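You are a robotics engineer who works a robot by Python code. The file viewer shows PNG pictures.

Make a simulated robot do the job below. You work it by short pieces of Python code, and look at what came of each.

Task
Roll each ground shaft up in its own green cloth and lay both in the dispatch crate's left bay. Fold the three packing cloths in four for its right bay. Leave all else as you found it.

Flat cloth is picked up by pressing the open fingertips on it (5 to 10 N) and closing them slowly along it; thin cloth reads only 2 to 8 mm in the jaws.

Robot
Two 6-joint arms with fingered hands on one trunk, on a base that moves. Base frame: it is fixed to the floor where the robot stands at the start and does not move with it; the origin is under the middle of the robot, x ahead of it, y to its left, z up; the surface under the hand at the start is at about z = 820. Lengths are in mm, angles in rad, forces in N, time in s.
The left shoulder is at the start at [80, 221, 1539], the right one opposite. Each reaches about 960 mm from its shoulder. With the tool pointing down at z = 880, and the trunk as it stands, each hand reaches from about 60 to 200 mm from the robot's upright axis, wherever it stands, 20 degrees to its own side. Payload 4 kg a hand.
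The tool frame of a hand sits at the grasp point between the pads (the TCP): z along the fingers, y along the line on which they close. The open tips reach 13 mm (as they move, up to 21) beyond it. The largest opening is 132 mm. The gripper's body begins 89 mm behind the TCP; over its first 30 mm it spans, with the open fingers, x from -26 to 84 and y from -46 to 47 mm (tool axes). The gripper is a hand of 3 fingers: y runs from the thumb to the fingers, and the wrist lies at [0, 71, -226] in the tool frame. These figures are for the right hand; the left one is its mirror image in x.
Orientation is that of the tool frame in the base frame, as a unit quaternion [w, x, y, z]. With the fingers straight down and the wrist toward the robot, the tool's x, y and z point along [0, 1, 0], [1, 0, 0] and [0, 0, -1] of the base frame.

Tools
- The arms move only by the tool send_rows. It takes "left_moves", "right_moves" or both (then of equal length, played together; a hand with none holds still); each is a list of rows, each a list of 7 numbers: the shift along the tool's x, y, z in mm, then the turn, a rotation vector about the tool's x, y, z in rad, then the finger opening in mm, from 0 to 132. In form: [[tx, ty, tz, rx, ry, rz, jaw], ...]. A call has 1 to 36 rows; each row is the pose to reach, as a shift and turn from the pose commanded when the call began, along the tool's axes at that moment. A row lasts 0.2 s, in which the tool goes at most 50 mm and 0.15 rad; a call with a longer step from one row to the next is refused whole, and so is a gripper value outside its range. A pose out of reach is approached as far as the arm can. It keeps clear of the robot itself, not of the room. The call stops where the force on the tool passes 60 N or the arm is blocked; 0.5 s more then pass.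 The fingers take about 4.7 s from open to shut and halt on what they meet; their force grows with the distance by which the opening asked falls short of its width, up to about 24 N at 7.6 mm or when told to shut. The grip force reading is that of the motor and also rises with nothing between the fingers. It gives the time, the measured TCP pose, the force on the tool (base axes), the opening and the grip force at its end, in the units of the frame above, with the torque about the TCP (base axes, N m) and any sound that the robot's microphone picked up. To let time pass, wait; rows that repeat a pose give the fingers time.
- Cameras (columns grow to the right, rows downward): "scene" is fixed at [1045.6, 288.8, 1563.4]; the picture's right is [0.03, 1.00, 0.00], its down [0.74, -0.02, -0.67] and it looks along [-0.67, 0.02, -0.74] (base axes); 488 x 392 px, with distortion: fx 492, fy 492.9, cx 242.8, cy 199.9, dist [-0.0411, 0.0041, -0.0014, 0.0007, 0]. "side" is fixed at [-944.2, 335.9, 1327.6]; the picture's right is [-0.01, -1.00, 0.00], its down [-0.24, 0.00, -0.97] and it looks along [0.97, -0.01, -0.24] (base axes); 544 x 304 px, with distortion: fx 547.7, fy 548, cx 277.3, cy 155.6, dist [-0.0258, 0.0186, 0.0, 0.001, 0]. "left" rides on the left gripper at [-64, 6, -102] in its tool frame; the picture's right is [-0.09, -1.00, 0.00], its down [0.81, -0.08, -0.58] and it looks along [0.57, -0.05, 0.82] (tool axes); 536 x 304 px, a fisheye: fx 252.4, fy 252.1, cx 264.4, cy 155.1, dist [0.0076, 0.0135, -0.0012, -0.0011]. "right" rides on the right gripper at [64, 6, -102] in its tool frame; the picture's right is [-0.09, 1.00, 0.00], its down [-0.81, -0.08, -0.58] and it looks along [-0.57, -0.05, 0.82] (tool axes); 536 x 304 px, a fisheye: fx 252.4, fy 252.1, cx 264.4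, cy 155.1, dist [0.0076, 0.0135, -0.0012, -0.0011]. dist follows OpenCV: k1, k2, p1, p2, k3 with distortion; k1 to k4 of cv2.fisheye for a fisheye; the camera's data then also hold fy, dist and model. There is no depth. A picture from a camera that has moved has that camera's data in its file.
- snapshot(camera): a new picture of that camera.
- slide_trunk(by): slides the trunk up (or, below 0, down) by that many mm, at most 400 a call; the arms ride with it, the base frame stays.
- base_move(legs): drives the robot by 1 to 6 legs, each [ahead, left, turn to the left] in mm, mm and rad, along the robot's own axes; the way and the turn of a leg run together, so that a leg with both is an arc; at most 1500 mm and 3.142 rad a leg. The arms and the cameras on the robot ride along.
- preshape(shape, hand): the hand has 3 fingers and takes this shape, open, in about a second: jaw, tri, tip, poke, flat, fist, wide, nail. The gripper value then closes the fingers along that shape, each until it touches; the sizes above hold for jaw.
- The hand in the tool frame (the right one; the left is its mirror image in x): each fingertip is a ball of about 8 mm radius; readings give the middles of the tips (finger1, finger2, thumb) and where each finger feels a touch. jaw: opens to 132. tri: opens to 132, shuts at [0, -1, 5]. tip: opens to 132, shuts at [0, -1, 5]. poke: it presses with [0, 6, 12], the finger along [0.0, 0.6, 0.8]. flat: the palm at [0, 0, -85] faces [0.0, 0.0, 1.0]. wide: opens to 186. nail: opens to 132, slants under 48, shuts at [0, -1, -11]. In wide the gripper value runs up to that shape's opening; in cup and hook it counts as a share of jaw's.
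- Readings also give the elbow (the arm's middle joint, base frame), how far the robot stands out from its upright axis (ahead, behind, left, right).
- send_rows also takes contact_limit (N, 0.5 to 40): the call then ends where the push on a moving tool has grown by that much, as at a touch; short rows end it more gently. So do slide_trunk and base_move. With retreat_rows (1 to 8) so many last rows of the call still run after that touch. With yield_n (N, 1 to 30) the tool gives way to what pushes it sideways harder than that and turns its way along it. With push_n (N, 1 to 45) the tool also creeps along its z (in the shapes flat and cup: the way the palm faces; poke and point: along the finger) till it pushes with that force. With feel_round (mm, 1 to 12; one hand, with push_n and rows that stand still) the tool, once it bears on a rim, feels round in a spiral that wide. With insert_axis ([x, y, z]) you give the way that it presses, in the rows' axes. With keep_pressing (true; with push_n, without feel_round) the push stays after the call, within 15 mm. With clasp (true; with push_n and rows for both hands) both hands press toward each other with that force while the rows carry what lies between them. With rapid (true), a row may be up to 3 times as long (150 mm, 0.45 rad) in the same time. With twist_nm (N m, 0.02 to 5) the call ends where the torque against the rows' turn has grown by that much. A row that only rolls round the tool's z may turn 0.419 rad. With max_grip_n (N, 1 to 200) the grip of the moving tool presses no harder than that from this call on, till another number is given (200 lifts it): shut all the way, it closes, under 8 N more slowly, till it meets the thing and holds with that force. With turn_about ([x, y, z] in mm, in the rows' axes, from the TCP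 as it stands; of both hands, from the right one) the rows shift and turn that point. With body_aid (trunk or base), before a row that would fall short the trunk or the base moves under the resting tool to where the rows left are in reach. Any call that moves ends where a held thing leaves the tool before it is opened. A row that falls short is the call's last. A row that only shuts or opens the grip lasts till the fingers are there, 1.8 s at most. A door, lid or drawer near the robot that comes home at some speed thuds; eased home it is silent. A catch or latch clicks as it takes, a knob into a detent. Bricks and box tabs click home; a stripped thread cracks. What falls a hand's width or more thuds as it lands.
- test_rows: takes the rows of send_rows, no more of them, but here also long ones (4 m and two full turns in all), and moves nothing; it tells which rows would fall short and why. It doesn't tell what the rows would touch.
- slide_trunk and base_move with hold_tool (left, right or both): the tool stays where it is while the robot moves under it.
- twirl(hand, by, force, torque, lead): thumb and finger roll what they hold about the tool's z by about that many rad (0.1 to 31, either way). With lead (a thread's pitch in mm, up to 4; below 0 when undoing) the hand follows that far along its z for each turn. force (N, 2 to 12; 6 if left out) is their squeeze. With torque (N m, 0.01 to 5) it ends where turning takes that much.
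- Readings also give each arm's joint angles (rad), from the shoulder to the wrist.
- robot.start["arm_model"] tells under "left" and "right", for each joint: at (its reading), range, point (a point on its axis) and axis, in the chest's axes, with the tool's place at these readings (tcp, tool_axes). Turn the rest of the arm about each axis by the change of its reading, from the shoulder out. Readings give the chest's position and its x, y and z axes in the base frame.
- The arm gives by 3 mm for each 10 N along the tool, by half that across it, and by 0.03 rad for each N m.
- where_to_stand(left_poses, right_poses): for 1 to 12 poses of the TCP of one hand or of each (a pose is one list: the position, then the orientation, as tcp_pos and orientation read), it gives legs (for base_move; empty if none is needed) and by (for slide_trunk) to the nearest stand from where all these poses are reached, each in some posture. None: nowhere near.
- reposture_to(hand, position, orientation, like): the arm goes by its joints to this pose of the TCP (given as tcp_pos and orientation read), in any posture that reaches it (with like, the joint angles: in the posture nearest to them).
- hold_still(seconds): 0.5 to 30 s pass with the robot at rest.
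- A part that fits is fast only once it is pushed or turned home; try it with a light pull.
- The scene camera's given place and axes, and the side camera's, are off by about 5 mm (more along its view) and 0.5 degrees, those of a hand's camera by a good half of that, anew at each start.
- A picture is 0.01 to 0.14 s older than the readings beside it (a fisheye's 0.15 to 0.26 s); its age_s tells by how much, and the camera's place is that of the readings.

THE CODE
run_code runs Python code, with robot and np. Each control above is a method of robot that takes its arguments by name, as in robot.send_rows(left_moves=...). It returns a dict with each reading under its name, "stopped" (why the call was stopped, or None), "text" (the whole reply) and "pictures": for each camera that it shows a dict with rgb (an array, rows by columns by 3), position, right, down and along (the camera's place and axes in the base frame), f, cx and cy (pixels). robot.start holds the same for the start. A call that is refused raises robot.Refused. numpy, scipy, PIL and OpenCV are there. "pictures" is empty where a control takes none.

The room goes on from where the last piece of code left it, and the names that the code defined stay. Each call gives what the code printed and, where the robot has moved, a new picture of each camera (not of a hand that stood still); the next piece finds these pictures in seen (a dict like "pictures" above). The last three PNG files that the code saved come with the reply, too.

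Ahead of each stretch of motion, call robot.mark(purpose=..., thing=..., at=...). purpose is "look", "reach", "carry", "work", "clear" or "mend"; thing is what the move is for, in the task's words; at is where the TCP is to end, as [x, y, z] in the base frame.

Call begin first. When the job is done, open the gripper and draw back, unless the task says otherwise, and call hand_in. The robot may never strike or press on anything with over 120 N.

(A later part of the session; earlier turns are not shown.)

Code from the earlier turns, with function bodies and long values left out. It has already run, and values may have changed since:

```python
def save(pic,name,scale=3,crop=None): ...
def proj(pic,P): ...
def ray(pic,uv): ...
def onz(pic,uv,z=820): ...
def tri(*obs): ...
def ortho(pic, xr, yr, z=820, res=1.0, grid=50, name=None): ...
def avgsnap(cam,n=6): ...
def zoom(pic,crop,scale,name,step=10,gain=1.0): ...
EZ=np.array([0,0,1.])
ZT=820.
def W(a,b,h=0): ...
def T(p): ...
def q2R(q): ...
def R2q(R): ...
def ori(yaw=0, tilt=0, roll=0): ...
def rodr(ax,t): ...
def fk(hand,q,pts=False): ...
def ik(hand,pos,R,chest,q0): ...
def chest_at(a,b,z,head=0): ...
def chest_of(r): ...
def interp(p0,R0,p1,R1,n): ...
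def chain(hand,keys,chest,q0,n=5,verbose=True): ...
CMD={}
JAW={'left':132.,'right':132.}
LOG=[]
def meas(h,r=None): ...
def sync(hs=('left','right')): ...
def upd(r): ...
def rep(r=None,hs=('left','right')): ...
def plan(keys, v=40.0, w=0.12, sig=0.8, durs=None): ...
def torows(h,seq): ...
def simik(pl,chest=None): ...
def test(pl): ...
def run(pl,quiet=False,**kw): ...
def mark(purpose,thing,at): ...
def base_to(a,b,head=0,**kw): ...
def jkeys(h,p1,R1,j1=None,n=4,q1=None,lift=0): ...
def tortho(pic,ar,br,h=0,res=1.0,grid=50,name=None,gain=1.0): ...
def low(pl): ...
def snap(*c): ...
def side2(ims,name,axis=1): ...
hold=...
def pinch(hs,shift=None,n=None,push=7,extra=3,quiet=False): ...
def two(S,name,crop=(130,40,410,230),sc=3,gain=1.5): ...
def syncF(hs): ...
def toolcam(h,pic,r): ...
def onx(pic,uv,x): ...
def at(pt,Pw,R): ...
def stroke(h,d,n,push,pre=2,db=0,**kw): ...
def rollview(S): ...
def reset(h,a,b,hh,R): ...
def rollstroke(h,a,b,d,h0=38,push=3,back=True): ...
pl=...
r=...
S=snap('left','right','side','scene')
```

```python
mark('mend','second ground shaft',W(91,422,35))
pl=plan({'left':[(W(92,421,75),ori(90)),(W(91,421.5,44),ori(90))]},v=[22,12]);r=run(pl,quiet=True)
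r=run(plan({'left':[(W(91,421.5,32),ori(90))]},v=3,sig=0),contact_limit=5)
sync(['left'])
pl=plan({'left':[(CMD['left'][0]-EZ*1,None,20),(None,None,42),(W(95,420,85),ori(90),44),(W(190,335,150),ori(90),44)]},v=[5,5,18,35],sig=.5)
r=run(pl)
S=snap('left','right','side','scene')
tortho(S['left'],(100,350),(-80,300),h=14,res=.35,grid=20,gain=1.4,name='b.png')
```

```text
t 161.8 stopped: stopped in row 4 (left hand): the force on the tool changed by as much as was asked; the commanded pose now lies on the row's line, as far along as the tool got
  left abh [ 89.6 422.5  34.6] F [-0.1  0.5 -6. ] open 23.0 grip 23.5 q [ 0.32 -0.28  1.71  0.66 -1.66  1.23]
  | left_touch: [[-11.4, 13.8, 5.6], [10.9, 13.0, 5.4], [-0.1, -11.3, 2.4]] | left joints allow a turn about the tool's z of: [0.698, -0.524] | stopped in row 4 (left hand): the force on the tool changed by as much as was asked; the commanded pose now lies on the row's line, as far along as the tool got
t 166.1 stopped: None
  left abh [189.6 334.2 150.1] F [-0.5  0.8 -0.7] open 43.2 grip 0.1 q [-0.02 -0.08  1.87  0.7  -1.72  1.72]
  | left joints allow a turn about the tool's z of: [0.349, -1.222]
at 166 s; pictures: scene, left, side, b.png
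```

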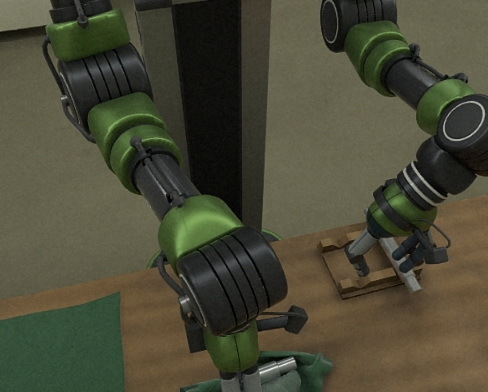

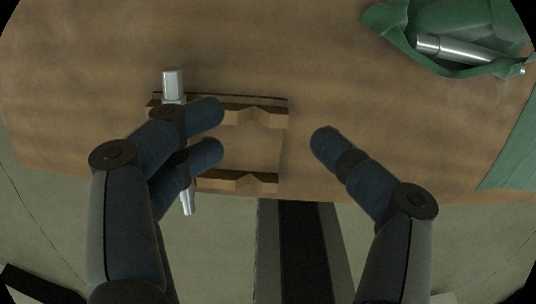

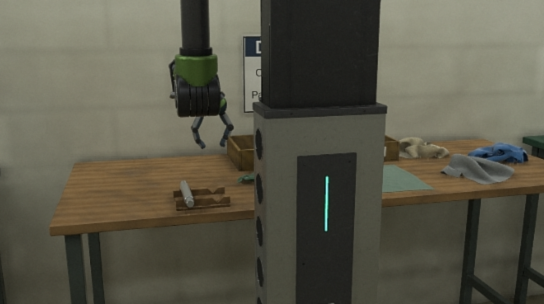

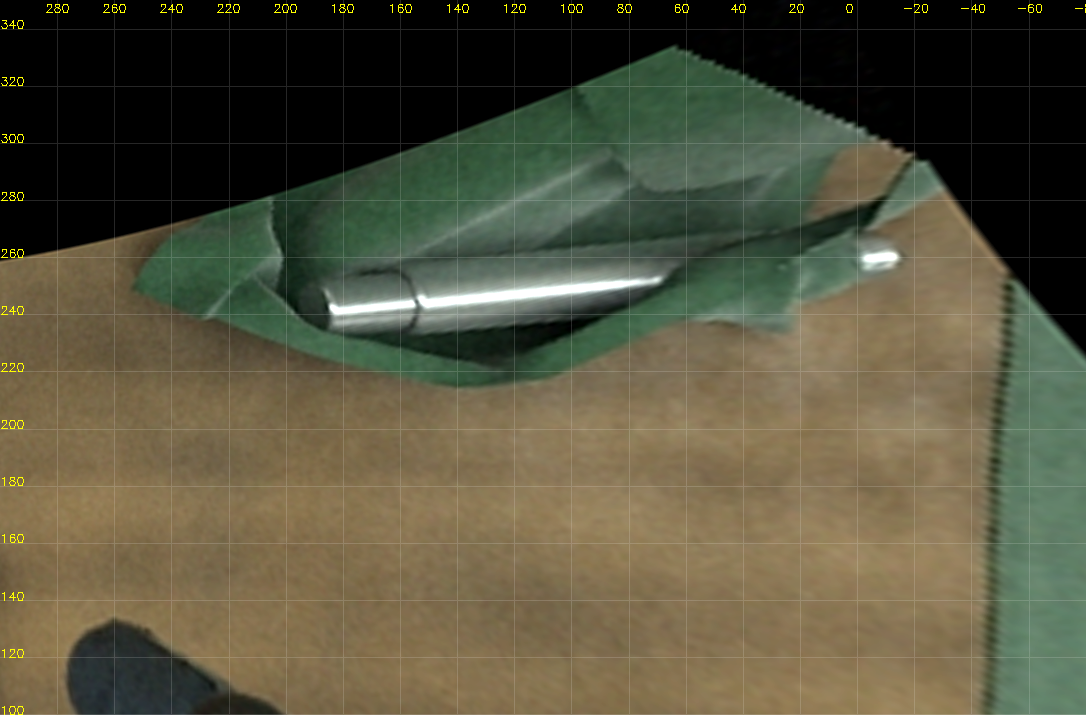

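```python
mark('mend','green cloth',W(335,88,170))
pl=plan({'right':[(W(335,88,170),ori(0,31))]},v=2.5,sig=.6);simik(pl);r=run(pl)
S=snap('left','right','side','scene')
side2([tortho(S['left'],(150,350),(-60,280),h=14,res=.4,grid=20,gain=1.4),tortho(S['right'],(150,350),(-60,280),h=14,res=.4,grid=20,gain=1.4)],'a.png')
```

```text
ik right rows 12 worst 0.0 at 0 margin 0.04 dq 0.03 [-0.26  0.21  1.58  0.04 -1.95  0.28]
t 168.8 stopped: None
  right abh [332.8  87.2 170.2] F [-3.3  1.8 -3.5] open 7.5 grip 24.2 q [-0.27  0.21  1.6   0.04 -1.97  0.29]
  | right joints allow a turn about the tool's z of: [2.618, -3.316]
at 169 s; pictures: scene, right, side, a.png
```

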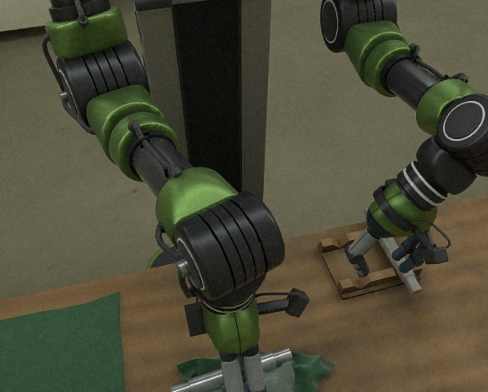

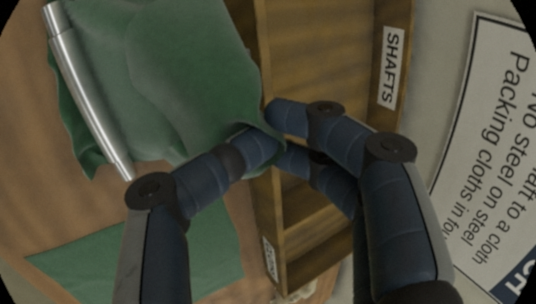

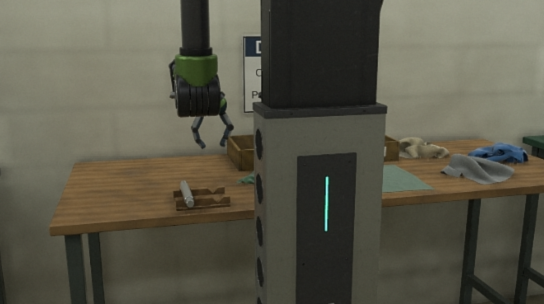

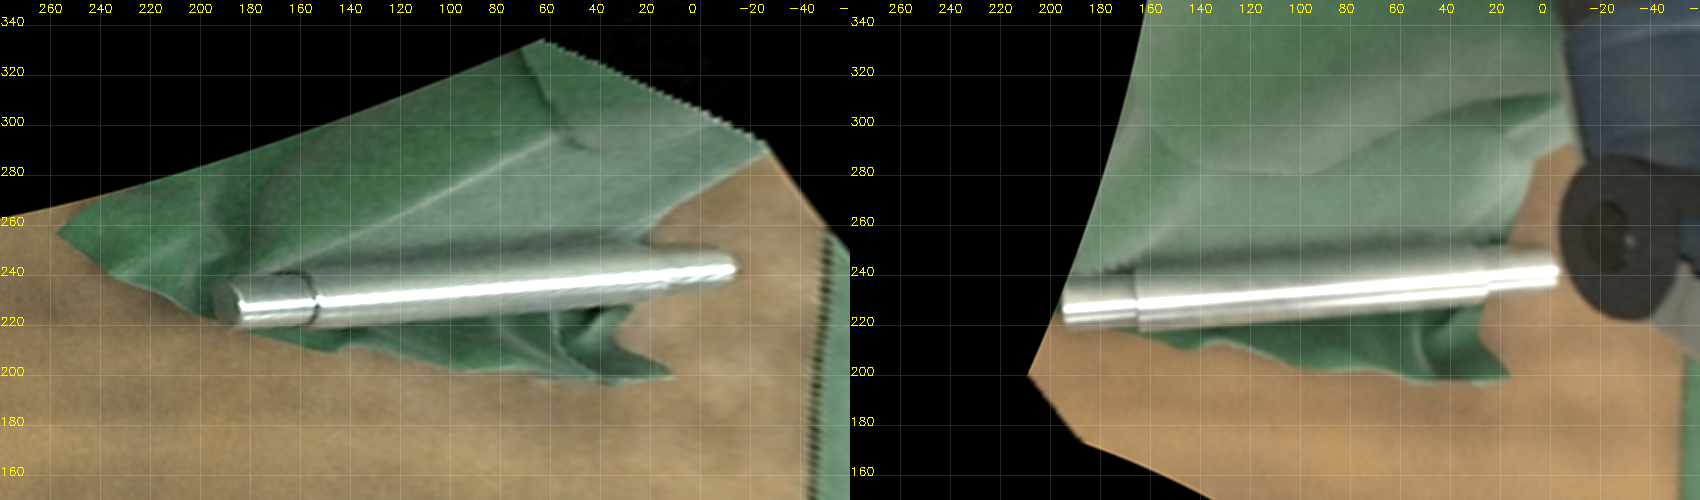

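```python
pl=plan({'right':[(W(358,95,112),ori(0,35),0),(W(340,95,62),ori(0,38),0),(W(338,95,62),ori(0,38),30),(W(318,95,105),ori(0,30),40),(W(236,95,72),ori(4,14),44)]},v=[15,12,10,20,25],sig=.5)
simik(pl);r=test(pl)
if 'short' not in r['text']:
    mark('mend','ground shaft',W(236,95,72));r=run(pl)
S=snap('left','right','side','scene')
side2([tortho(S['left'],(150,400),(-60,280),h=14,res=.4,grid=20,gain=1.4),tortho(S['right'],(150,400),(-60,280),h=14,res=.4,grid=20,gain=1.4)],'a.png')
```

```text
ik right rows 22 worst 0.0 at 18 margin 0.02 dq 0.12 [-0.3   0.15  1.4   0.11 -1.99  0.25]
every row is in reach
right fingertips at the last pose, as now bent (base frame): [[752.0, 289.0, 892.0], [760.0, 266.0, 892.0], [744.0, 274.0, 894.0]]
t 176.8 stopped: None
  right abh [233.8  94.6  73.7] F [-1.   0.6 -1.2] open 43.0 grip 0.0 q [-0.3   0.13  1.43  0.12 -2.    0.26]
  | right joints allow a turn about the tool's z of: [2.793, 0.0]
at 177 s; pictures: scene, right, side, a.png
```

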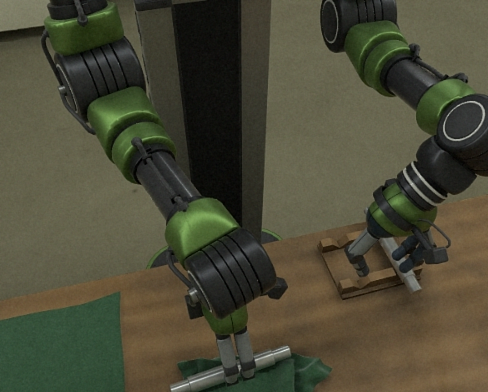

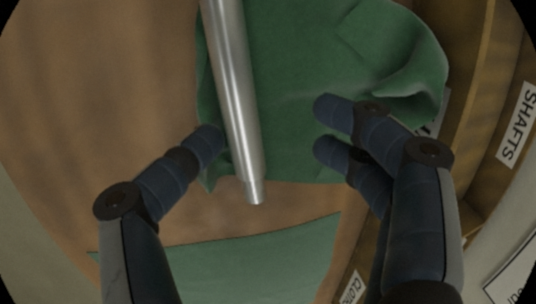

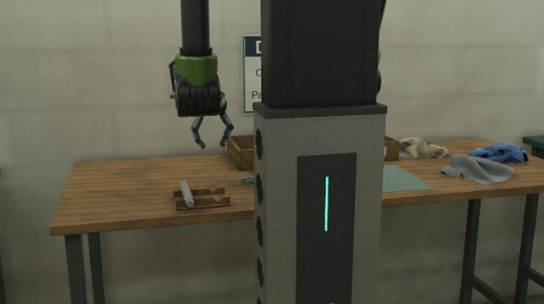

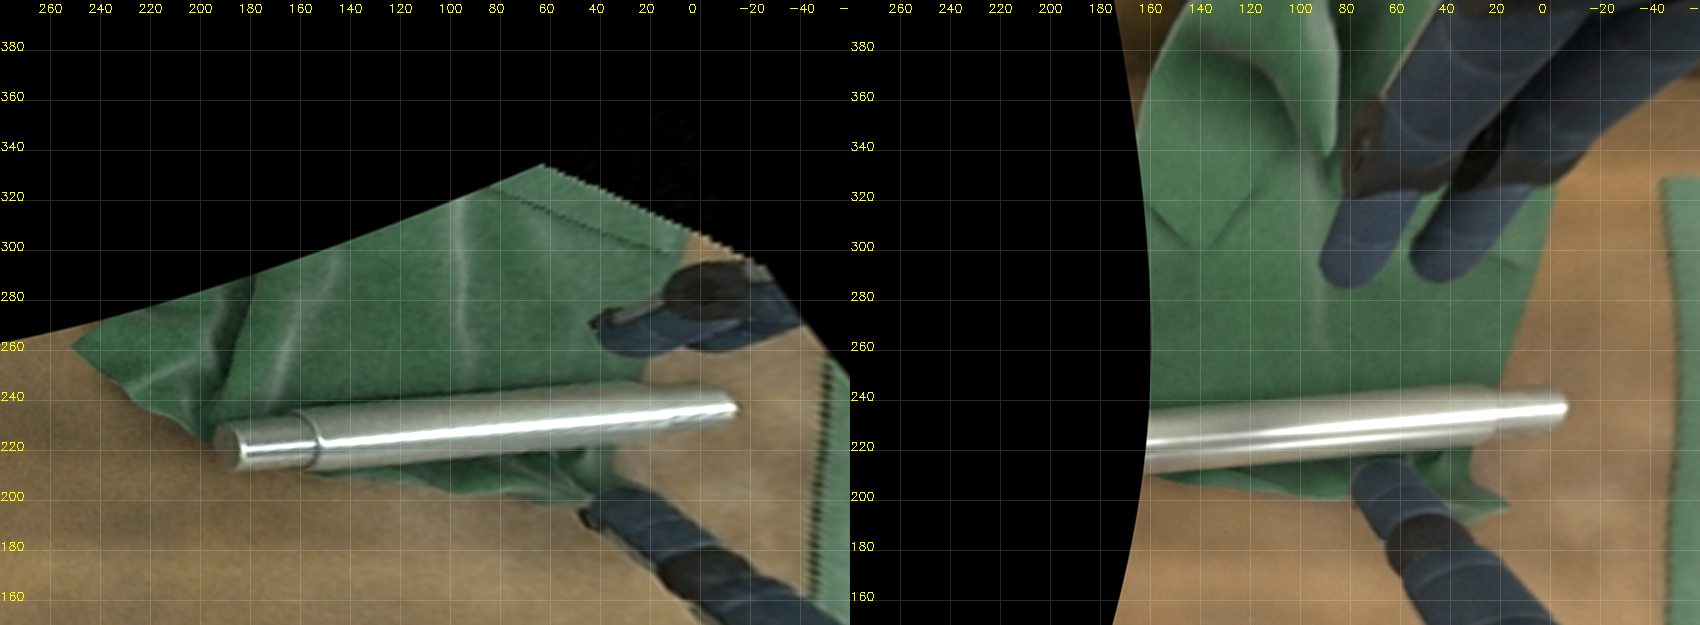

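```python
Rg=ori(4,8)
pl=plan({'right':[(W(230,95,45),ori(4,11),38),(W(229.5,95,19),Rg,36)]},v=[12,6],sig=.5)
simik(pl);r=run(pl,contact_limit=6);sync(['right'])
pl=plan({'right':[(W(229.5,95,17.5),Rg,24),(None,None,6)]},sig=0,durs=[3,2]);pl['right']+=pl['right'][-1:]*3
r=run(pl);print(r['right_fingertips'])
S=snap('right');zoom(S['right'],(100,0,436,304),3,'b.png',gain=1.3,step=20)
```

```text
ik right rows 9 worst 0.0 at 7 margin 0.02 dq 0.05 [-0.29  0.24  1.11  0.12 -1.9   0.23]
t 179.7 stopped: None
  right abh [227.3  94.4  20.6] F [-0.7  0.8 -0.3] open 35.5 grip 0.1 q [-0.29  0.22  1.15  0.13 -1.91  0.24]
  | right joints allow a turn about the tool's z of: [2.793, -3.316]
t 181.8 stopped: None
  right abh [228.8  95.2  17.1] F [-2.1  0.4 -0.2] open 26.8 grip 24.2 q [-0.29  0.23  1.13  0.12 -1.9   0.23]
  | left_mean force: [-0.7, 0.84, -0.54] | right_mean force: [-2.01, 0.05, -0.28] | right_touch: [[11.5, 12.9, 3.3], [-11.1, 13.4, 2.3], [-0.3, -11.7, 3.1]] | right joints allow a turn about the tool's z of: [2.793, -3.316]
[[11.7, 17.8, 4.2], [-12.1, 18.6, 3.5], [0.4, -18.9, 2.4]]
at 182 s; pictures: scene, right, side, b.png
```

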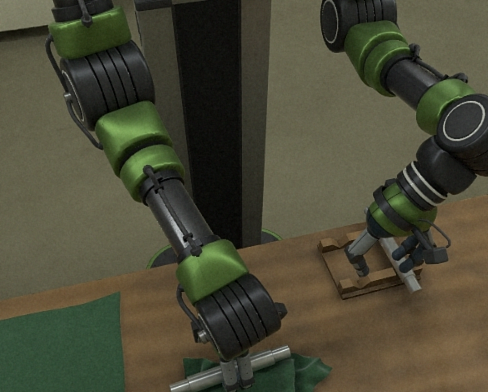

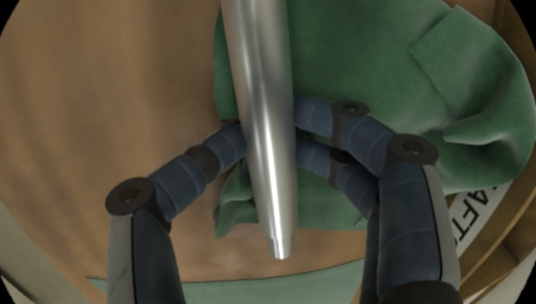

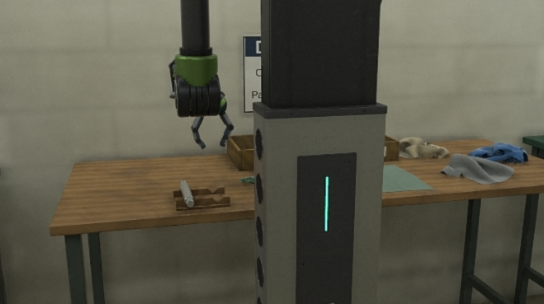

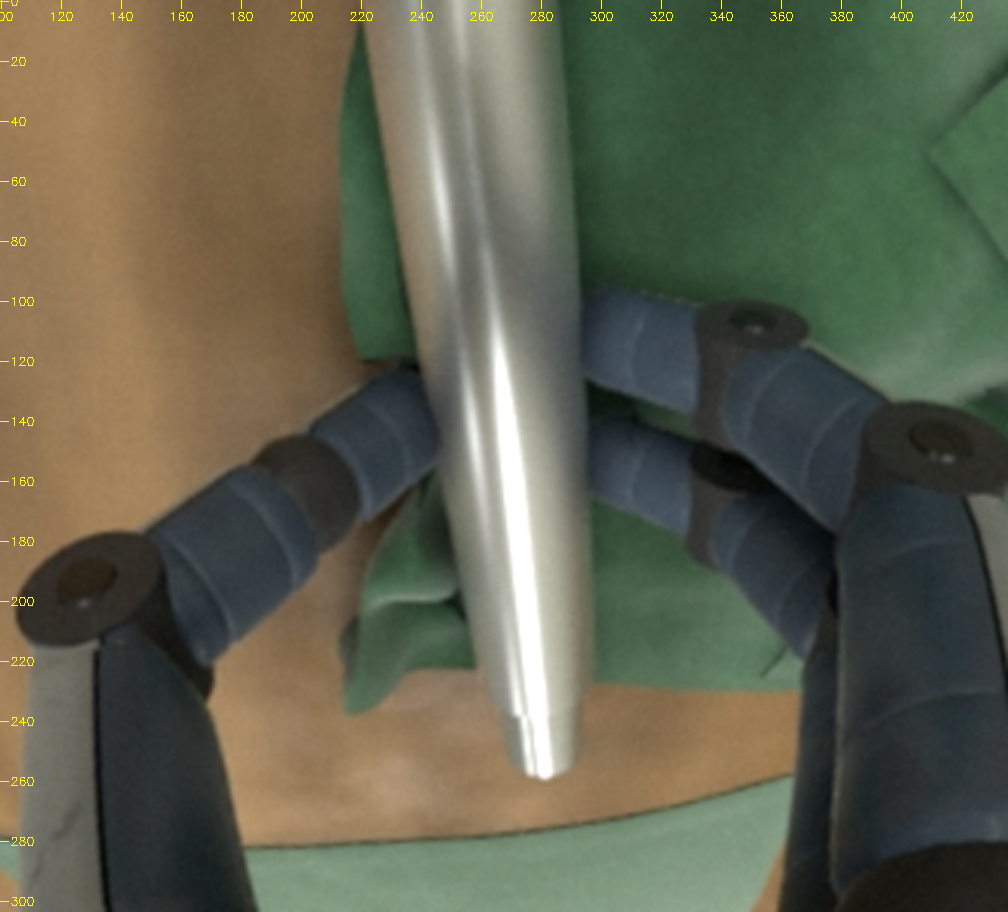

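```python
pl=plan({'right':[(W(229,94,52),ori(4,14))]},v=8,sig=.5);simik(pl);r=run(pl);print(r['right_fingertips'],r['right_moment'])
S=snap('right','left');two(S,'b.png',crop=(100,0,536,304),sc=2)
```

```text
ik right rows 6 worst 0.0 at 0 margin 0.07 dq 0.06 [-0.3   0.14  1.36  0.11 -1.93  0.25]
t 183.4 stopped: None
  right abh [228.8  94.3  51.9] F [-1.1  1.  -7.3] open 26.5 grip 24.1 q [-0.3   0.13  1.37  0.11 -1.95  0.25]
  | right_touch: [[10.3, 13.0, 3.2], [-11.7, 12.1, 3.8], [-0.5, -11.6, 2.6]] | right joints allow a turn about the tool's z of: [2.793, -3.316]
[[11.7, 17.8, 4.2], [-12.1, 18.6, 3.5], [0.4, -18.9, 2.4]] [-0.11, -0.22, -0.03]
at 183 s; pictures: scene, right, side, b.png
```

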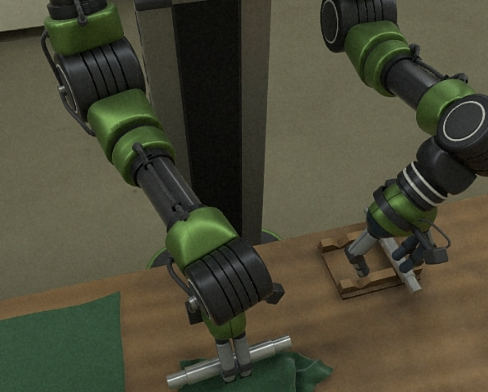

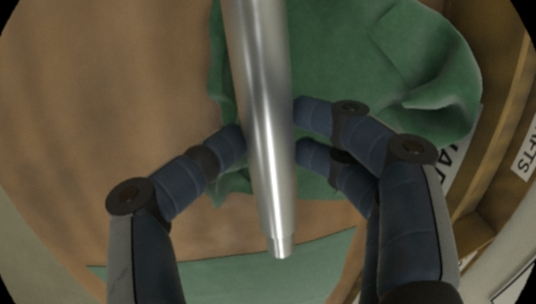

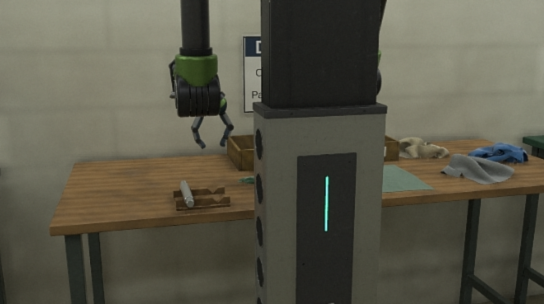

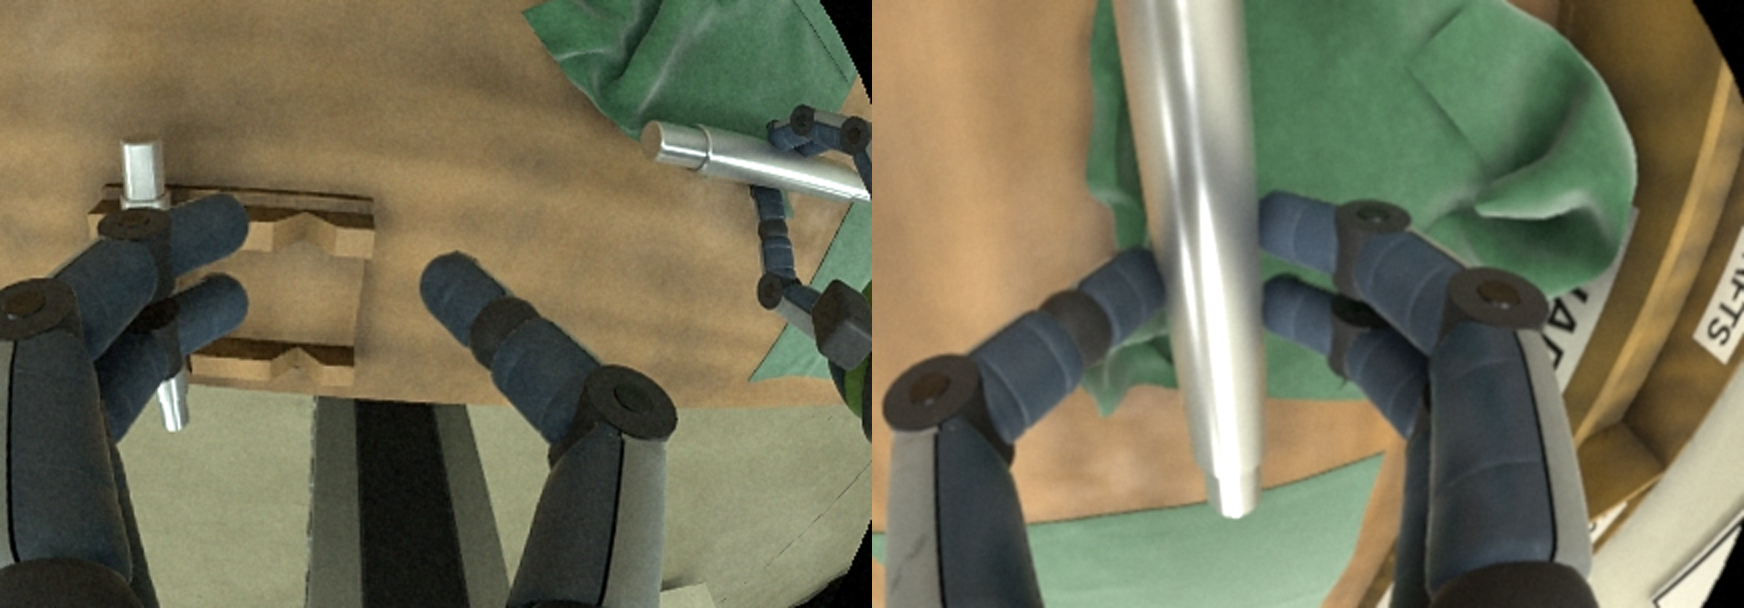

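```python
pl=plan({'right':[(W(160,-100,58),ori(0,16)),(W(124,-195,48),ori(0,10)),(W(123,-198,27),ori(0,6))]},v=[35,30,12])
simik(pl);r=test(pl)
if 'short' not in r['text']:
    mark('carry','ground shaft',W(123,-198,17));r=run(pl)
    r=run(plan({'right':[(W(123,-198,13),ori(0,6))]},v=2.5,sig=0),contact_limit=5)
S=snap('right','scene');tortho(S['right'],(0,250),(-380,-80),h=0,res=.35,grid=20,gain=1.4,name='a.png')
```

```text
ik right rows 14 worst 0.0 at 13 margin 0.04 dq 0.09 [ 0.46  0.    1.43 -0.27 -1.96 -0.5 ]
every row is in reach
right fingertips at the last pose, as now bent (base frame): [[723.0, -19.0, 845.0], [730.0, -42.0, 845.0], [691.0, -39.0, 844.0]]
t 187.1 stopped: None
  right abh [ 123.3 -198.8   27.1] F [-0.8  0.7 -6.9] open 26.5 grip 24.1 q [ 0.47 -0.    1.44 -0.28 -1.97 -0.51]
  | right_touch: [[11.2, 12.3, 2.6], [-13.1, 12.7, 3.8], [0.5, -12.3, 3.1]] | right joints allow a turn about the tool's z of: [0.175, -2.443]
t 189.1 stopped: stopped in row 6 (right hand): the force on the tool changed by as much as was asked; the commanded pose now lies on the row's line, as far along as the tool got
  right abh [ 123.2 -197.9   17.5] F [-1.1  1.6 -5.5] open 26.5 grip 23.9 q [ 0.46  0.    1.4  -0.28 -1.94 -0.5 ]
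  | right_touch: [[11.0, 13.2, 3.2], [-12.0, 12.9, 3.8], [0.1, -12.0, 3.4]] | right joints allow a turn about the tool's z of: [3.665, -2.443] | stopped in row 6 (right hand): the force on the tool changed by as much as was asked; the commanded pose now lies on the row's line, as far along as the tool got
at 189 s; pictures: scene, right, side, a.png
```

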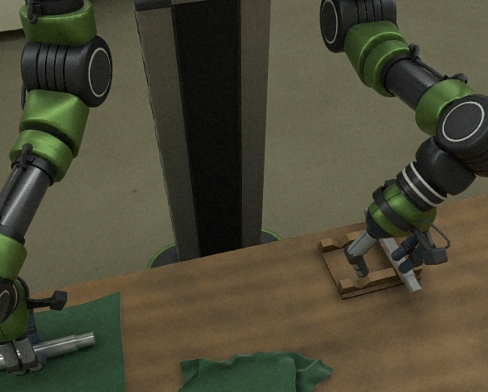

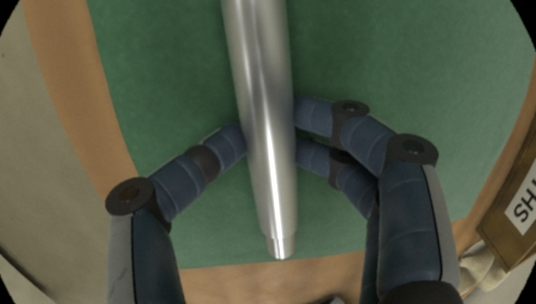

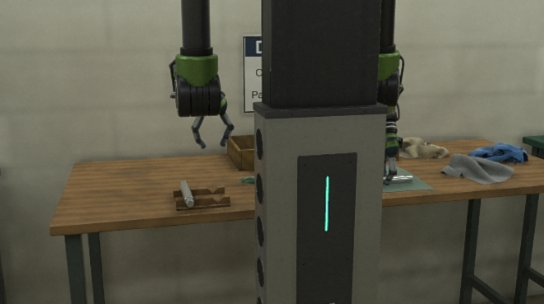

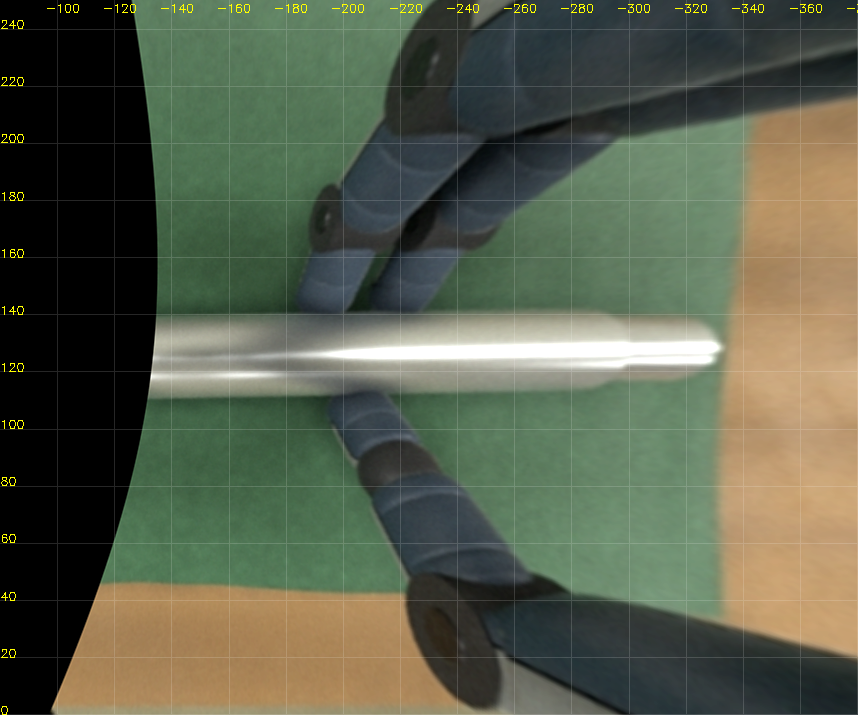

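```python
sync(['right']);p0,R_=CMD['right']
mark('clear','ground shaft',W(123,-198,62))
pl=plan({'right':[(p0-EZ*1.3,R_,19),(None,None,30),(None,None,42),(W(125,-196,62),ori(0,15),42)]},v=[5,5,5,16],sig=.4)
simik(pl);r=run(pl)
mark('mend','green cloth',W(235,25,105))
pl=plan({'right':[(W(180,-90,95),ori(-8,22),42),(W(215,-30,105),ori(-50,10),42),(W(235,20,105),ori(-90),42)],
         'left':[(W(215,300,135),ori(90),42),(W(240,270,118),ori(90),42),(W(262,245,105),ori(90),42)]})
simik(pl);r=test(pl)
if 'short' not in r['text']: r=run(pl)
S=snap('left','right','side','scene')
side2([tortho(S['left'],(150,400),(-40,300),h=3,res=.4,grid=20,gain=1.4),tortho(S['right'],(150,400),(-40,300),h=3,res=.4,grid=20,gain=1.4)],'a.png')
```

```text
ik right rows 11 worst 0.0 at 3 margin 0.07 dq 0.09 [ 0.5  -0.1   1.66 -0.22 -1.94 -0.54]
t 192.6 stopped: None
  right abh [ 124.9 -195.4   61.8] F [-1.2  1.1 -1.2] open 41.2 grip 0.1 q [ 0.51 -0.11  1.67 -0.22 -1.94 -0.54]
  | right joints allow a turn about the tool's z of: [0.349, -2.269]
 ik right rows 18 worst 5.4 at 7 margin 0.0 dq 0.17 [ 0.05  0.05  1.59  0.7  -1.65  1.58]
 ik left rows 18 worst 0.0 at 15 margin 0.29 dq 0.04 [-0.22  0.15  1.46  0.69 -1.47  1.76]
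right hand would fall short: row 7, 8, 9 (row 7: joint 5 at its end (1 is at the shoulder); short by 6.0 mm and 0.052 rad; another posture of the arm reaches the last pose; with body_aid the robot looks for a place from which the rows are in reach)
left fingertips at the last pose, as now bent (base frame): [[746.0, 459.0, 921.0], [723.0, 454.0, 920.0], [749.0, 398.0, 921.0]]
right fingertips at the last pose, as now bent (base frame): [[785.0, 178.0, 919.0], [762.0, 173.0, 919.0], [760.0, 232.0, 920.0]]
at 193 s; pictures: scene, right, side, a.png
```

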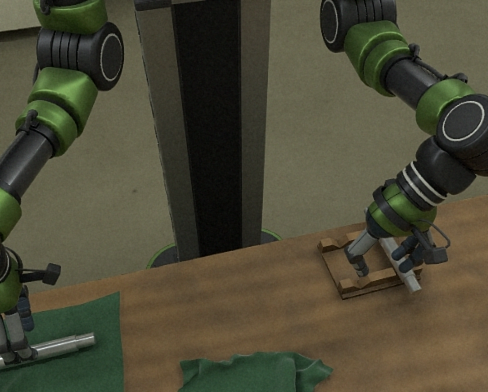

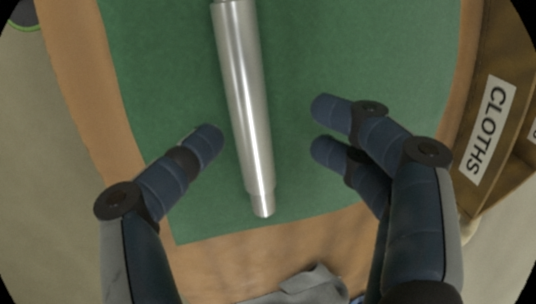

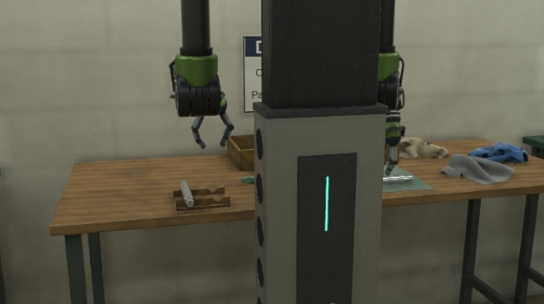

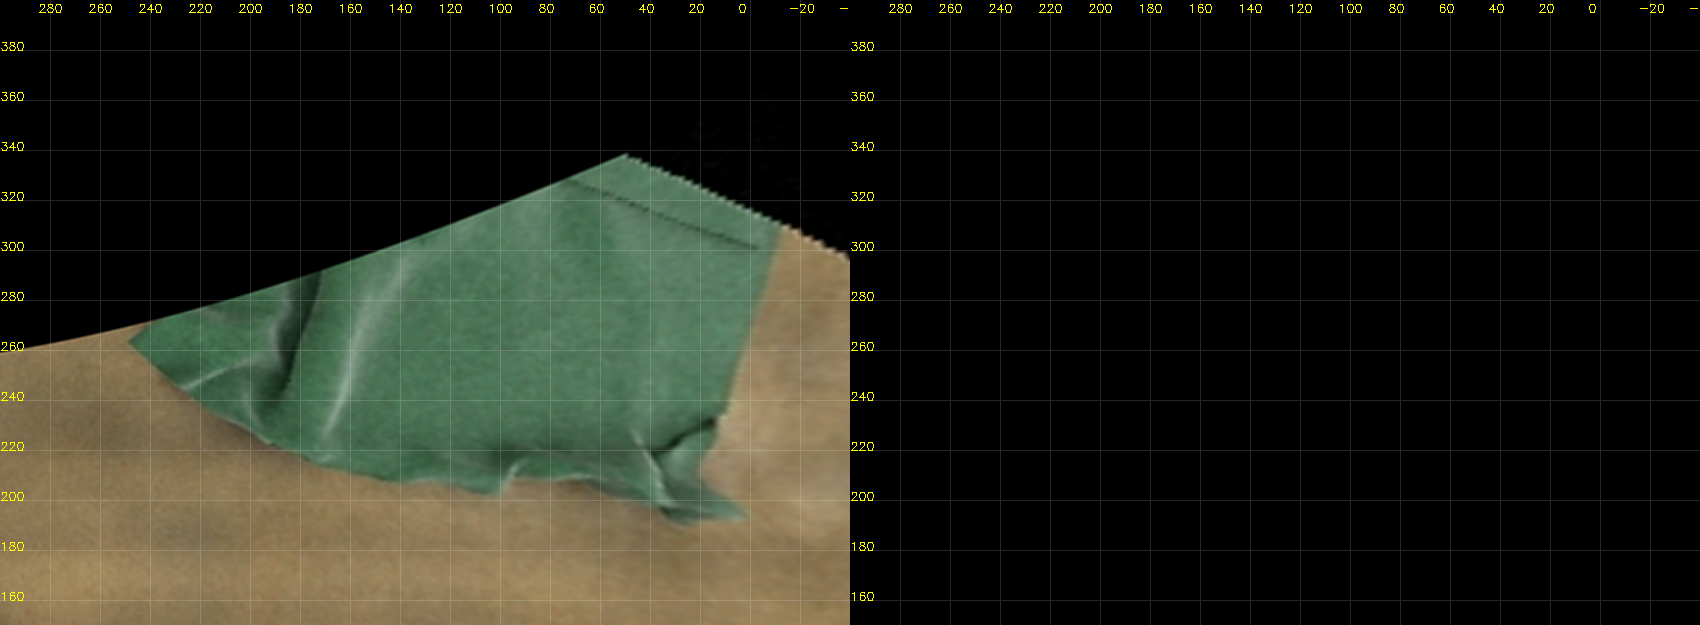

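```python
print('shaft on cloth 2',T(onz(S['right'],[(231,2),(260,192)],ZT+14.5)).round(1))
pl=plan({'right':[(W(180,-100,88),ori(-8,24),42),(W(215,-30,100),ori(-55,16),42),(W(235,20,105),ori(-90),42)],
         'left':[(W(215,300,135),ori(90),42),(W(240,270,118),ori(90),42),(W(262,245,105),ori(90),42)]})
simik(pl);r=test(pl)
if 'short' not in r['text']: r=run(pl)
S=snap('left','right','side','scene')
side2([tortho(S['left'],(150,400),(-40,300),h=3,res=.4,grid=20,gain=1.4),tortho(S['right'],(150,400),(-40,300),h=3,res=.4,grid=20,gain=1.4)],'a.png')
```

```text
shaft on cloth 2 [[ 125.  -130.3   14.5]
 [ 126.3 -271.1   14.5]]
 ik right rows 18 worst 0.0 at 2 margin 0.06 dq 0.17 [ 0.05  0.05  1.59  0.7  -1.65  1.58]
 ik left rows 18 worst 0.0 at 15 margin 0.29 dq 0.04 [-0.22  0.15  1.46  0.69 -1.47  1.76]
every row is in reach
left fingertips at the last pose, as now bent (base frame): [[746.0, 459.0, 921.0], [723.0, 454.0, 920.0], [749.0, 398.0, 921.0]]
right fingertips at the last pose, as now bent (base frame): [[785.0, 178.0, 919.0], [762.0, 173.0, 919.0], [760.0, 232.0, 920.0]]
t 196.5 stopped: None
  right abh [235.7  20.2 104.5] F [-0.1  0.  -0.1] open 41.2 grip 0.1 q [ 0.05  0.04  1.61  0.7  -1.65  1.58]
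  left abh [261.9 244.  105.5] F [-0.5  0.5 -0.3] open 41.8 grip 0.0 q [-0.22  0.13  1.49  0.68 -1.46  1.78]
  | left joints allow a turn about the tool's z of: [0.873, -1.047] | right joints allow a turn about the tool's z of: [1.222, -0.524]
at 197 s; pictures: scene, right, left, side, a.png
```

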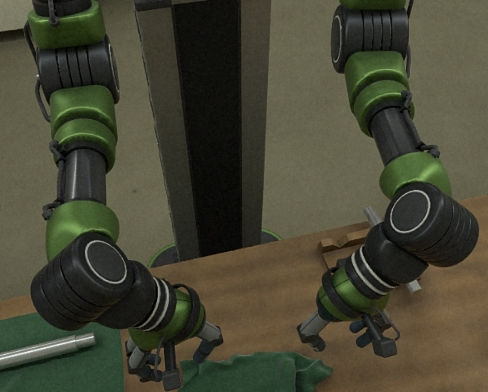

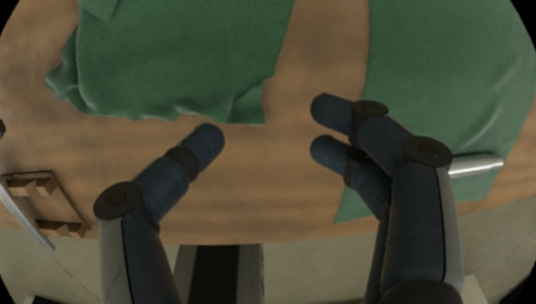

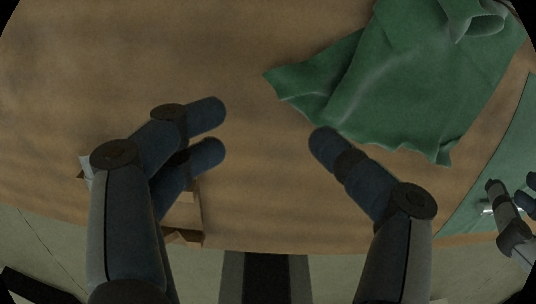

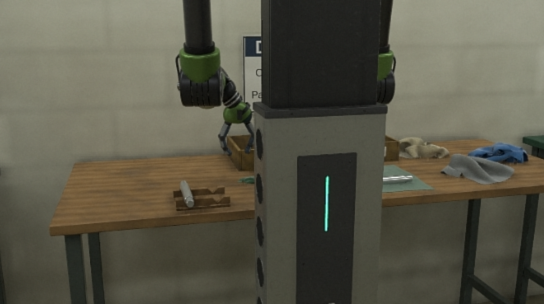

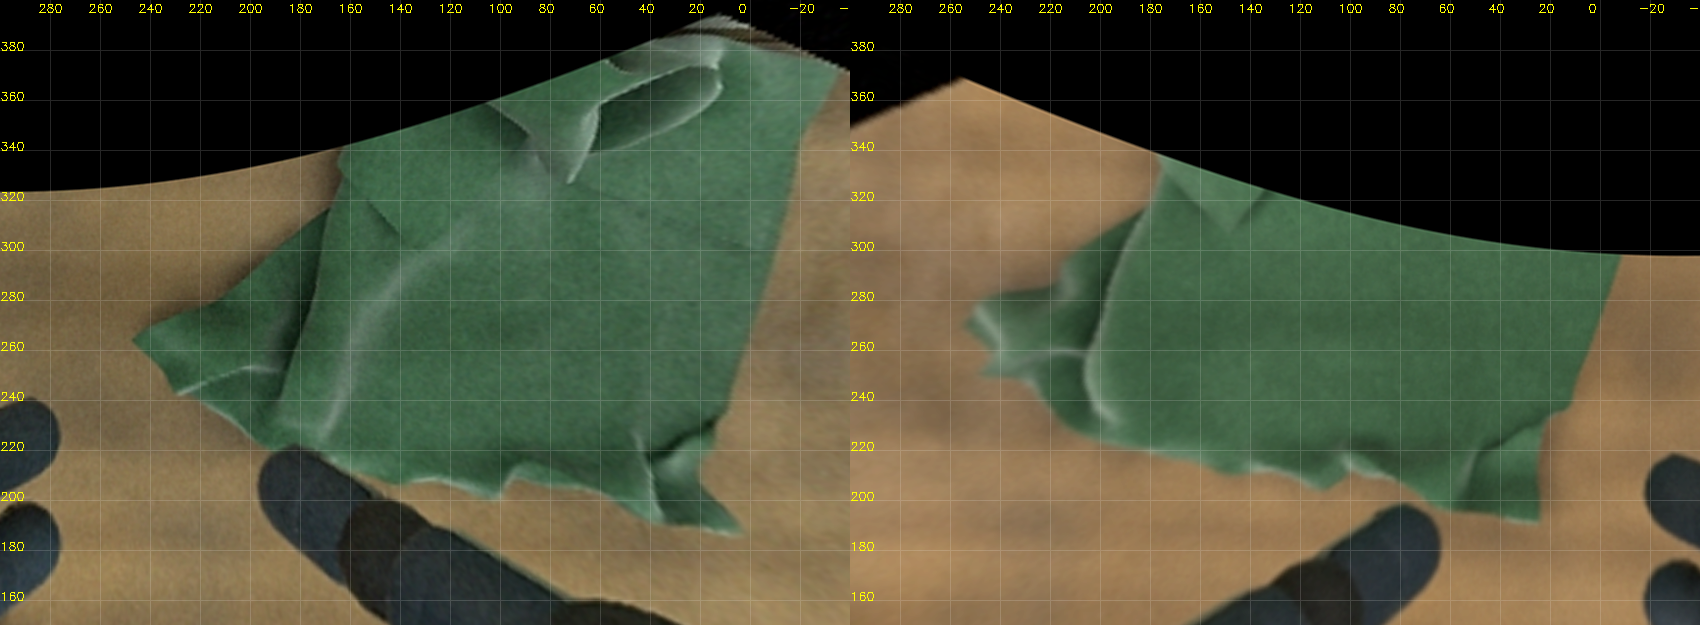

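```python
def press(hs,n=5,push=8): return run(hold(hs,n),push_n=push,quiet=True)
def pinch2(hs,shift=None,push=8):
    r=pinch(hs,shift,push=push,quiet=True)
    if r['stopped']:
        print('stop:',r['stopped'])
        for h in hs: JAW[h]=min(r[h+'_opening'],JAW[h] if JAW[h]>0 else 99)
        sh={h:(shift or {}).get(h,0)*min(1,JAW[h]/34) for h in hs}
        r=pinch(hs,sh,push=push,quiet=True)
    rep(r,hs)
    for h in hs: print('  tips',r[h+'_fingertips'])
    syncF(hs);return r
mark('mend','green cloth',W(209,41,15))
pl=plan({'right':[(W(210,39,45),ori(-90),34),(W(209,40,19),ori(-90),32)],
         'left':[(W(262,229,45),ori(90),34),(W(262,229,19),ori(90),32)]},v=[20,10])
r=run(pl);r=press(('left','right'))
S=snap('left','right');two(S,'a.png')
```

```text
t 198.7 stopped: None
  right abh [209.2  40.3  18.2] F [0.2 0.3 0.1] open 33.0 grip 0.0 q [-0.    0.    1.39  0.7  -1.43  1.45]
  left abh [262.3 228.2  19.3] F [-0.8  0.5 -0.2] open 32.8 grip 0.1 q [-0.26  0.2   1.15  0.72 -1.23  1.62]
  | left joints allow a turn about the tool's z of: [5.061, -1.047] | right joints allow a turn about the tool's z of: [1.222, -1.396]
at 200 s; pictures: scene, right, left, side, a.png
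```

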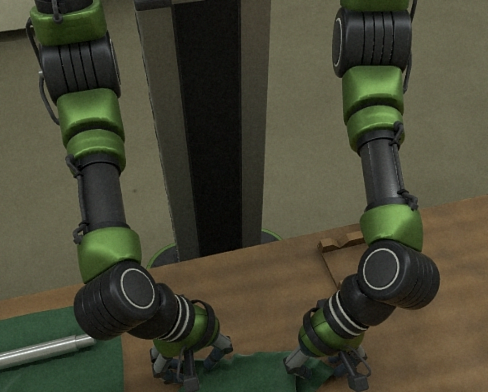

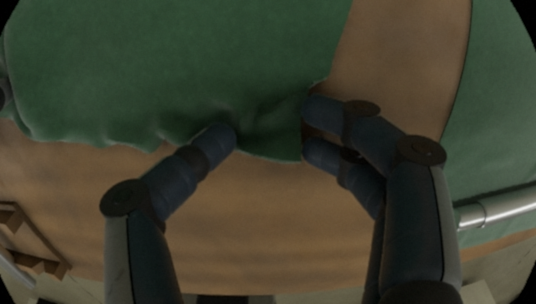

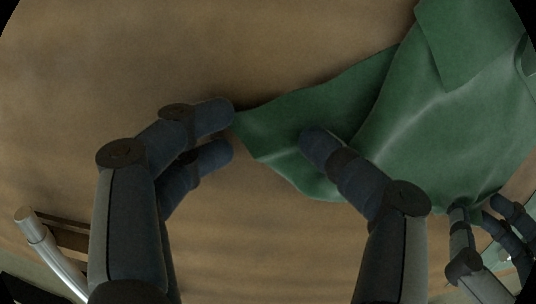

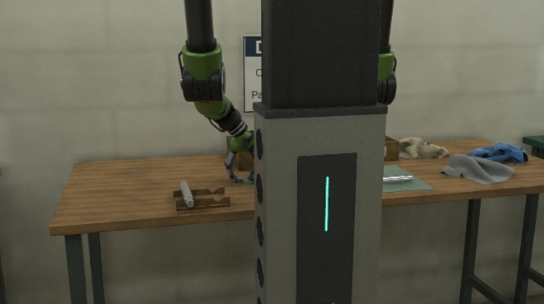

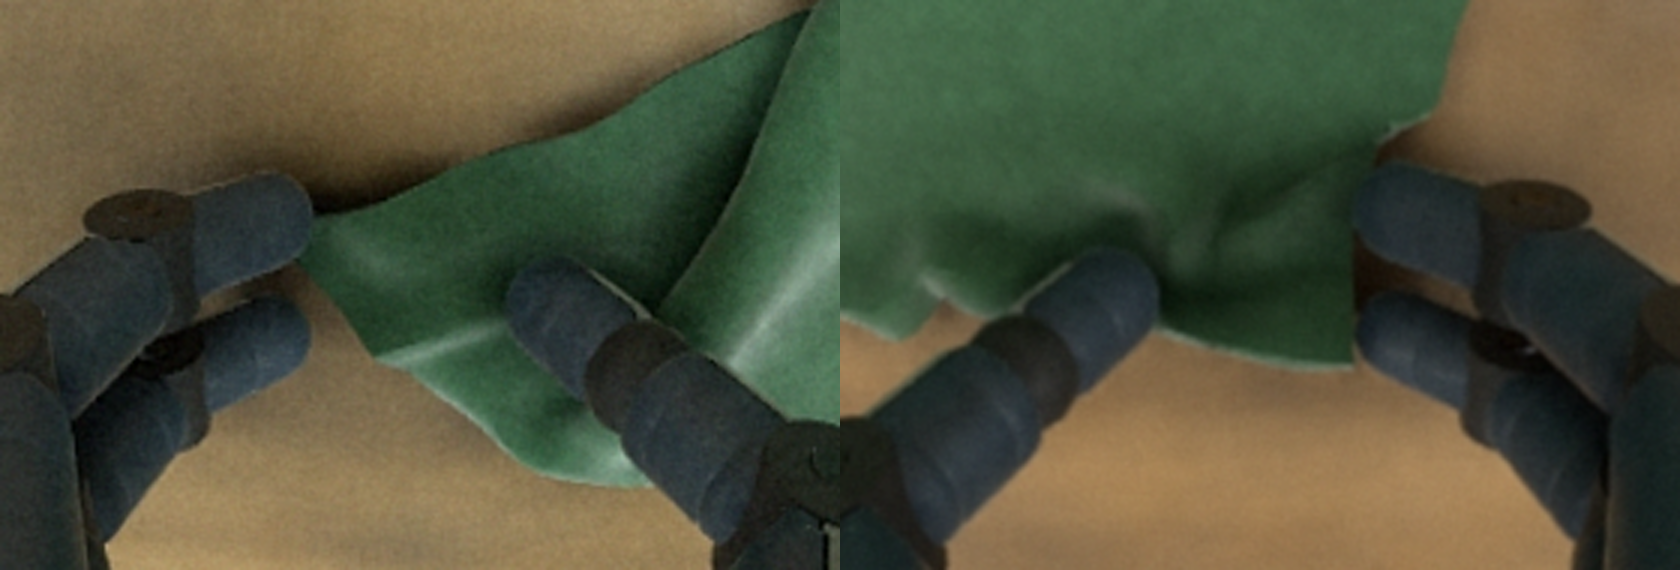

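```python
rep()
r=pinch2(('left','right'),{'left':-14,'right':-12})
S=snap('left','right');two(S,'a.png')
```

```text
t 200.4 stopped: None
  left abh [262.2 227.9  14.8] F [-2.6  0.5  7.9] open 33.0 grip 0.0 q [-0.26  0.21  1.12  0.73 -1.22  1.61]
  right abh [209.2  41.   15.3] F [-1.3  0.8  9.8] open 33.0 grip 0.0 q [ 0.    0.01  1.36  0.72 -1.42  1.44]
  | left_mean force: [-1.95, 0.38, 6.26] | right_mean force: [-0.7, 0.46, 6.34] | left joints allow a turn about the tool's z of: [5.061, -1.047] | right joints allow a turn about the tool's z of: [1.222, -4.712]
t 202.9 stopped: None
  left abh [264.4 213.9  11.9] F [-0.4  3.2  7.9] open 9.5 grip 23.9 q [-0.29  0.23  1.09  0.72 -1.18  1.62]
  right abh [209.9  51.7  11.7] F [-0.6 -3.1  7.8] open 11.0 grip 24.0 q [-0.04  0.01  1.35  0.71 -1.39  1.47]
  | left_mean force: [-1.19, 3.29, 8.87] | left_touch: [[-6.8, 4.8, 8.9], -, -] | right_mean force: [0.27, -3.71, 8.98] | right_touch: [[11.0, 5.9, 11.2], [-11.9, 5.6, 12.1], -] | left joints allow a turn about the tool's z of: [1.745, -1.047] | right joints allow a turn about the tool's z of: [1.222, -4.712]
  tips [[-11.7, 8.0, 3.6], [11.4, 6.2, 2.3], [0.0, -3.3, -1.1]]
  tips [[11.7, 8.2, 3.4], [-11.9, 9.5, 2.9], [-0.1, -4.0, -0.9]]
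at 203 s; pictures: scene, right, left, side, a.png
```

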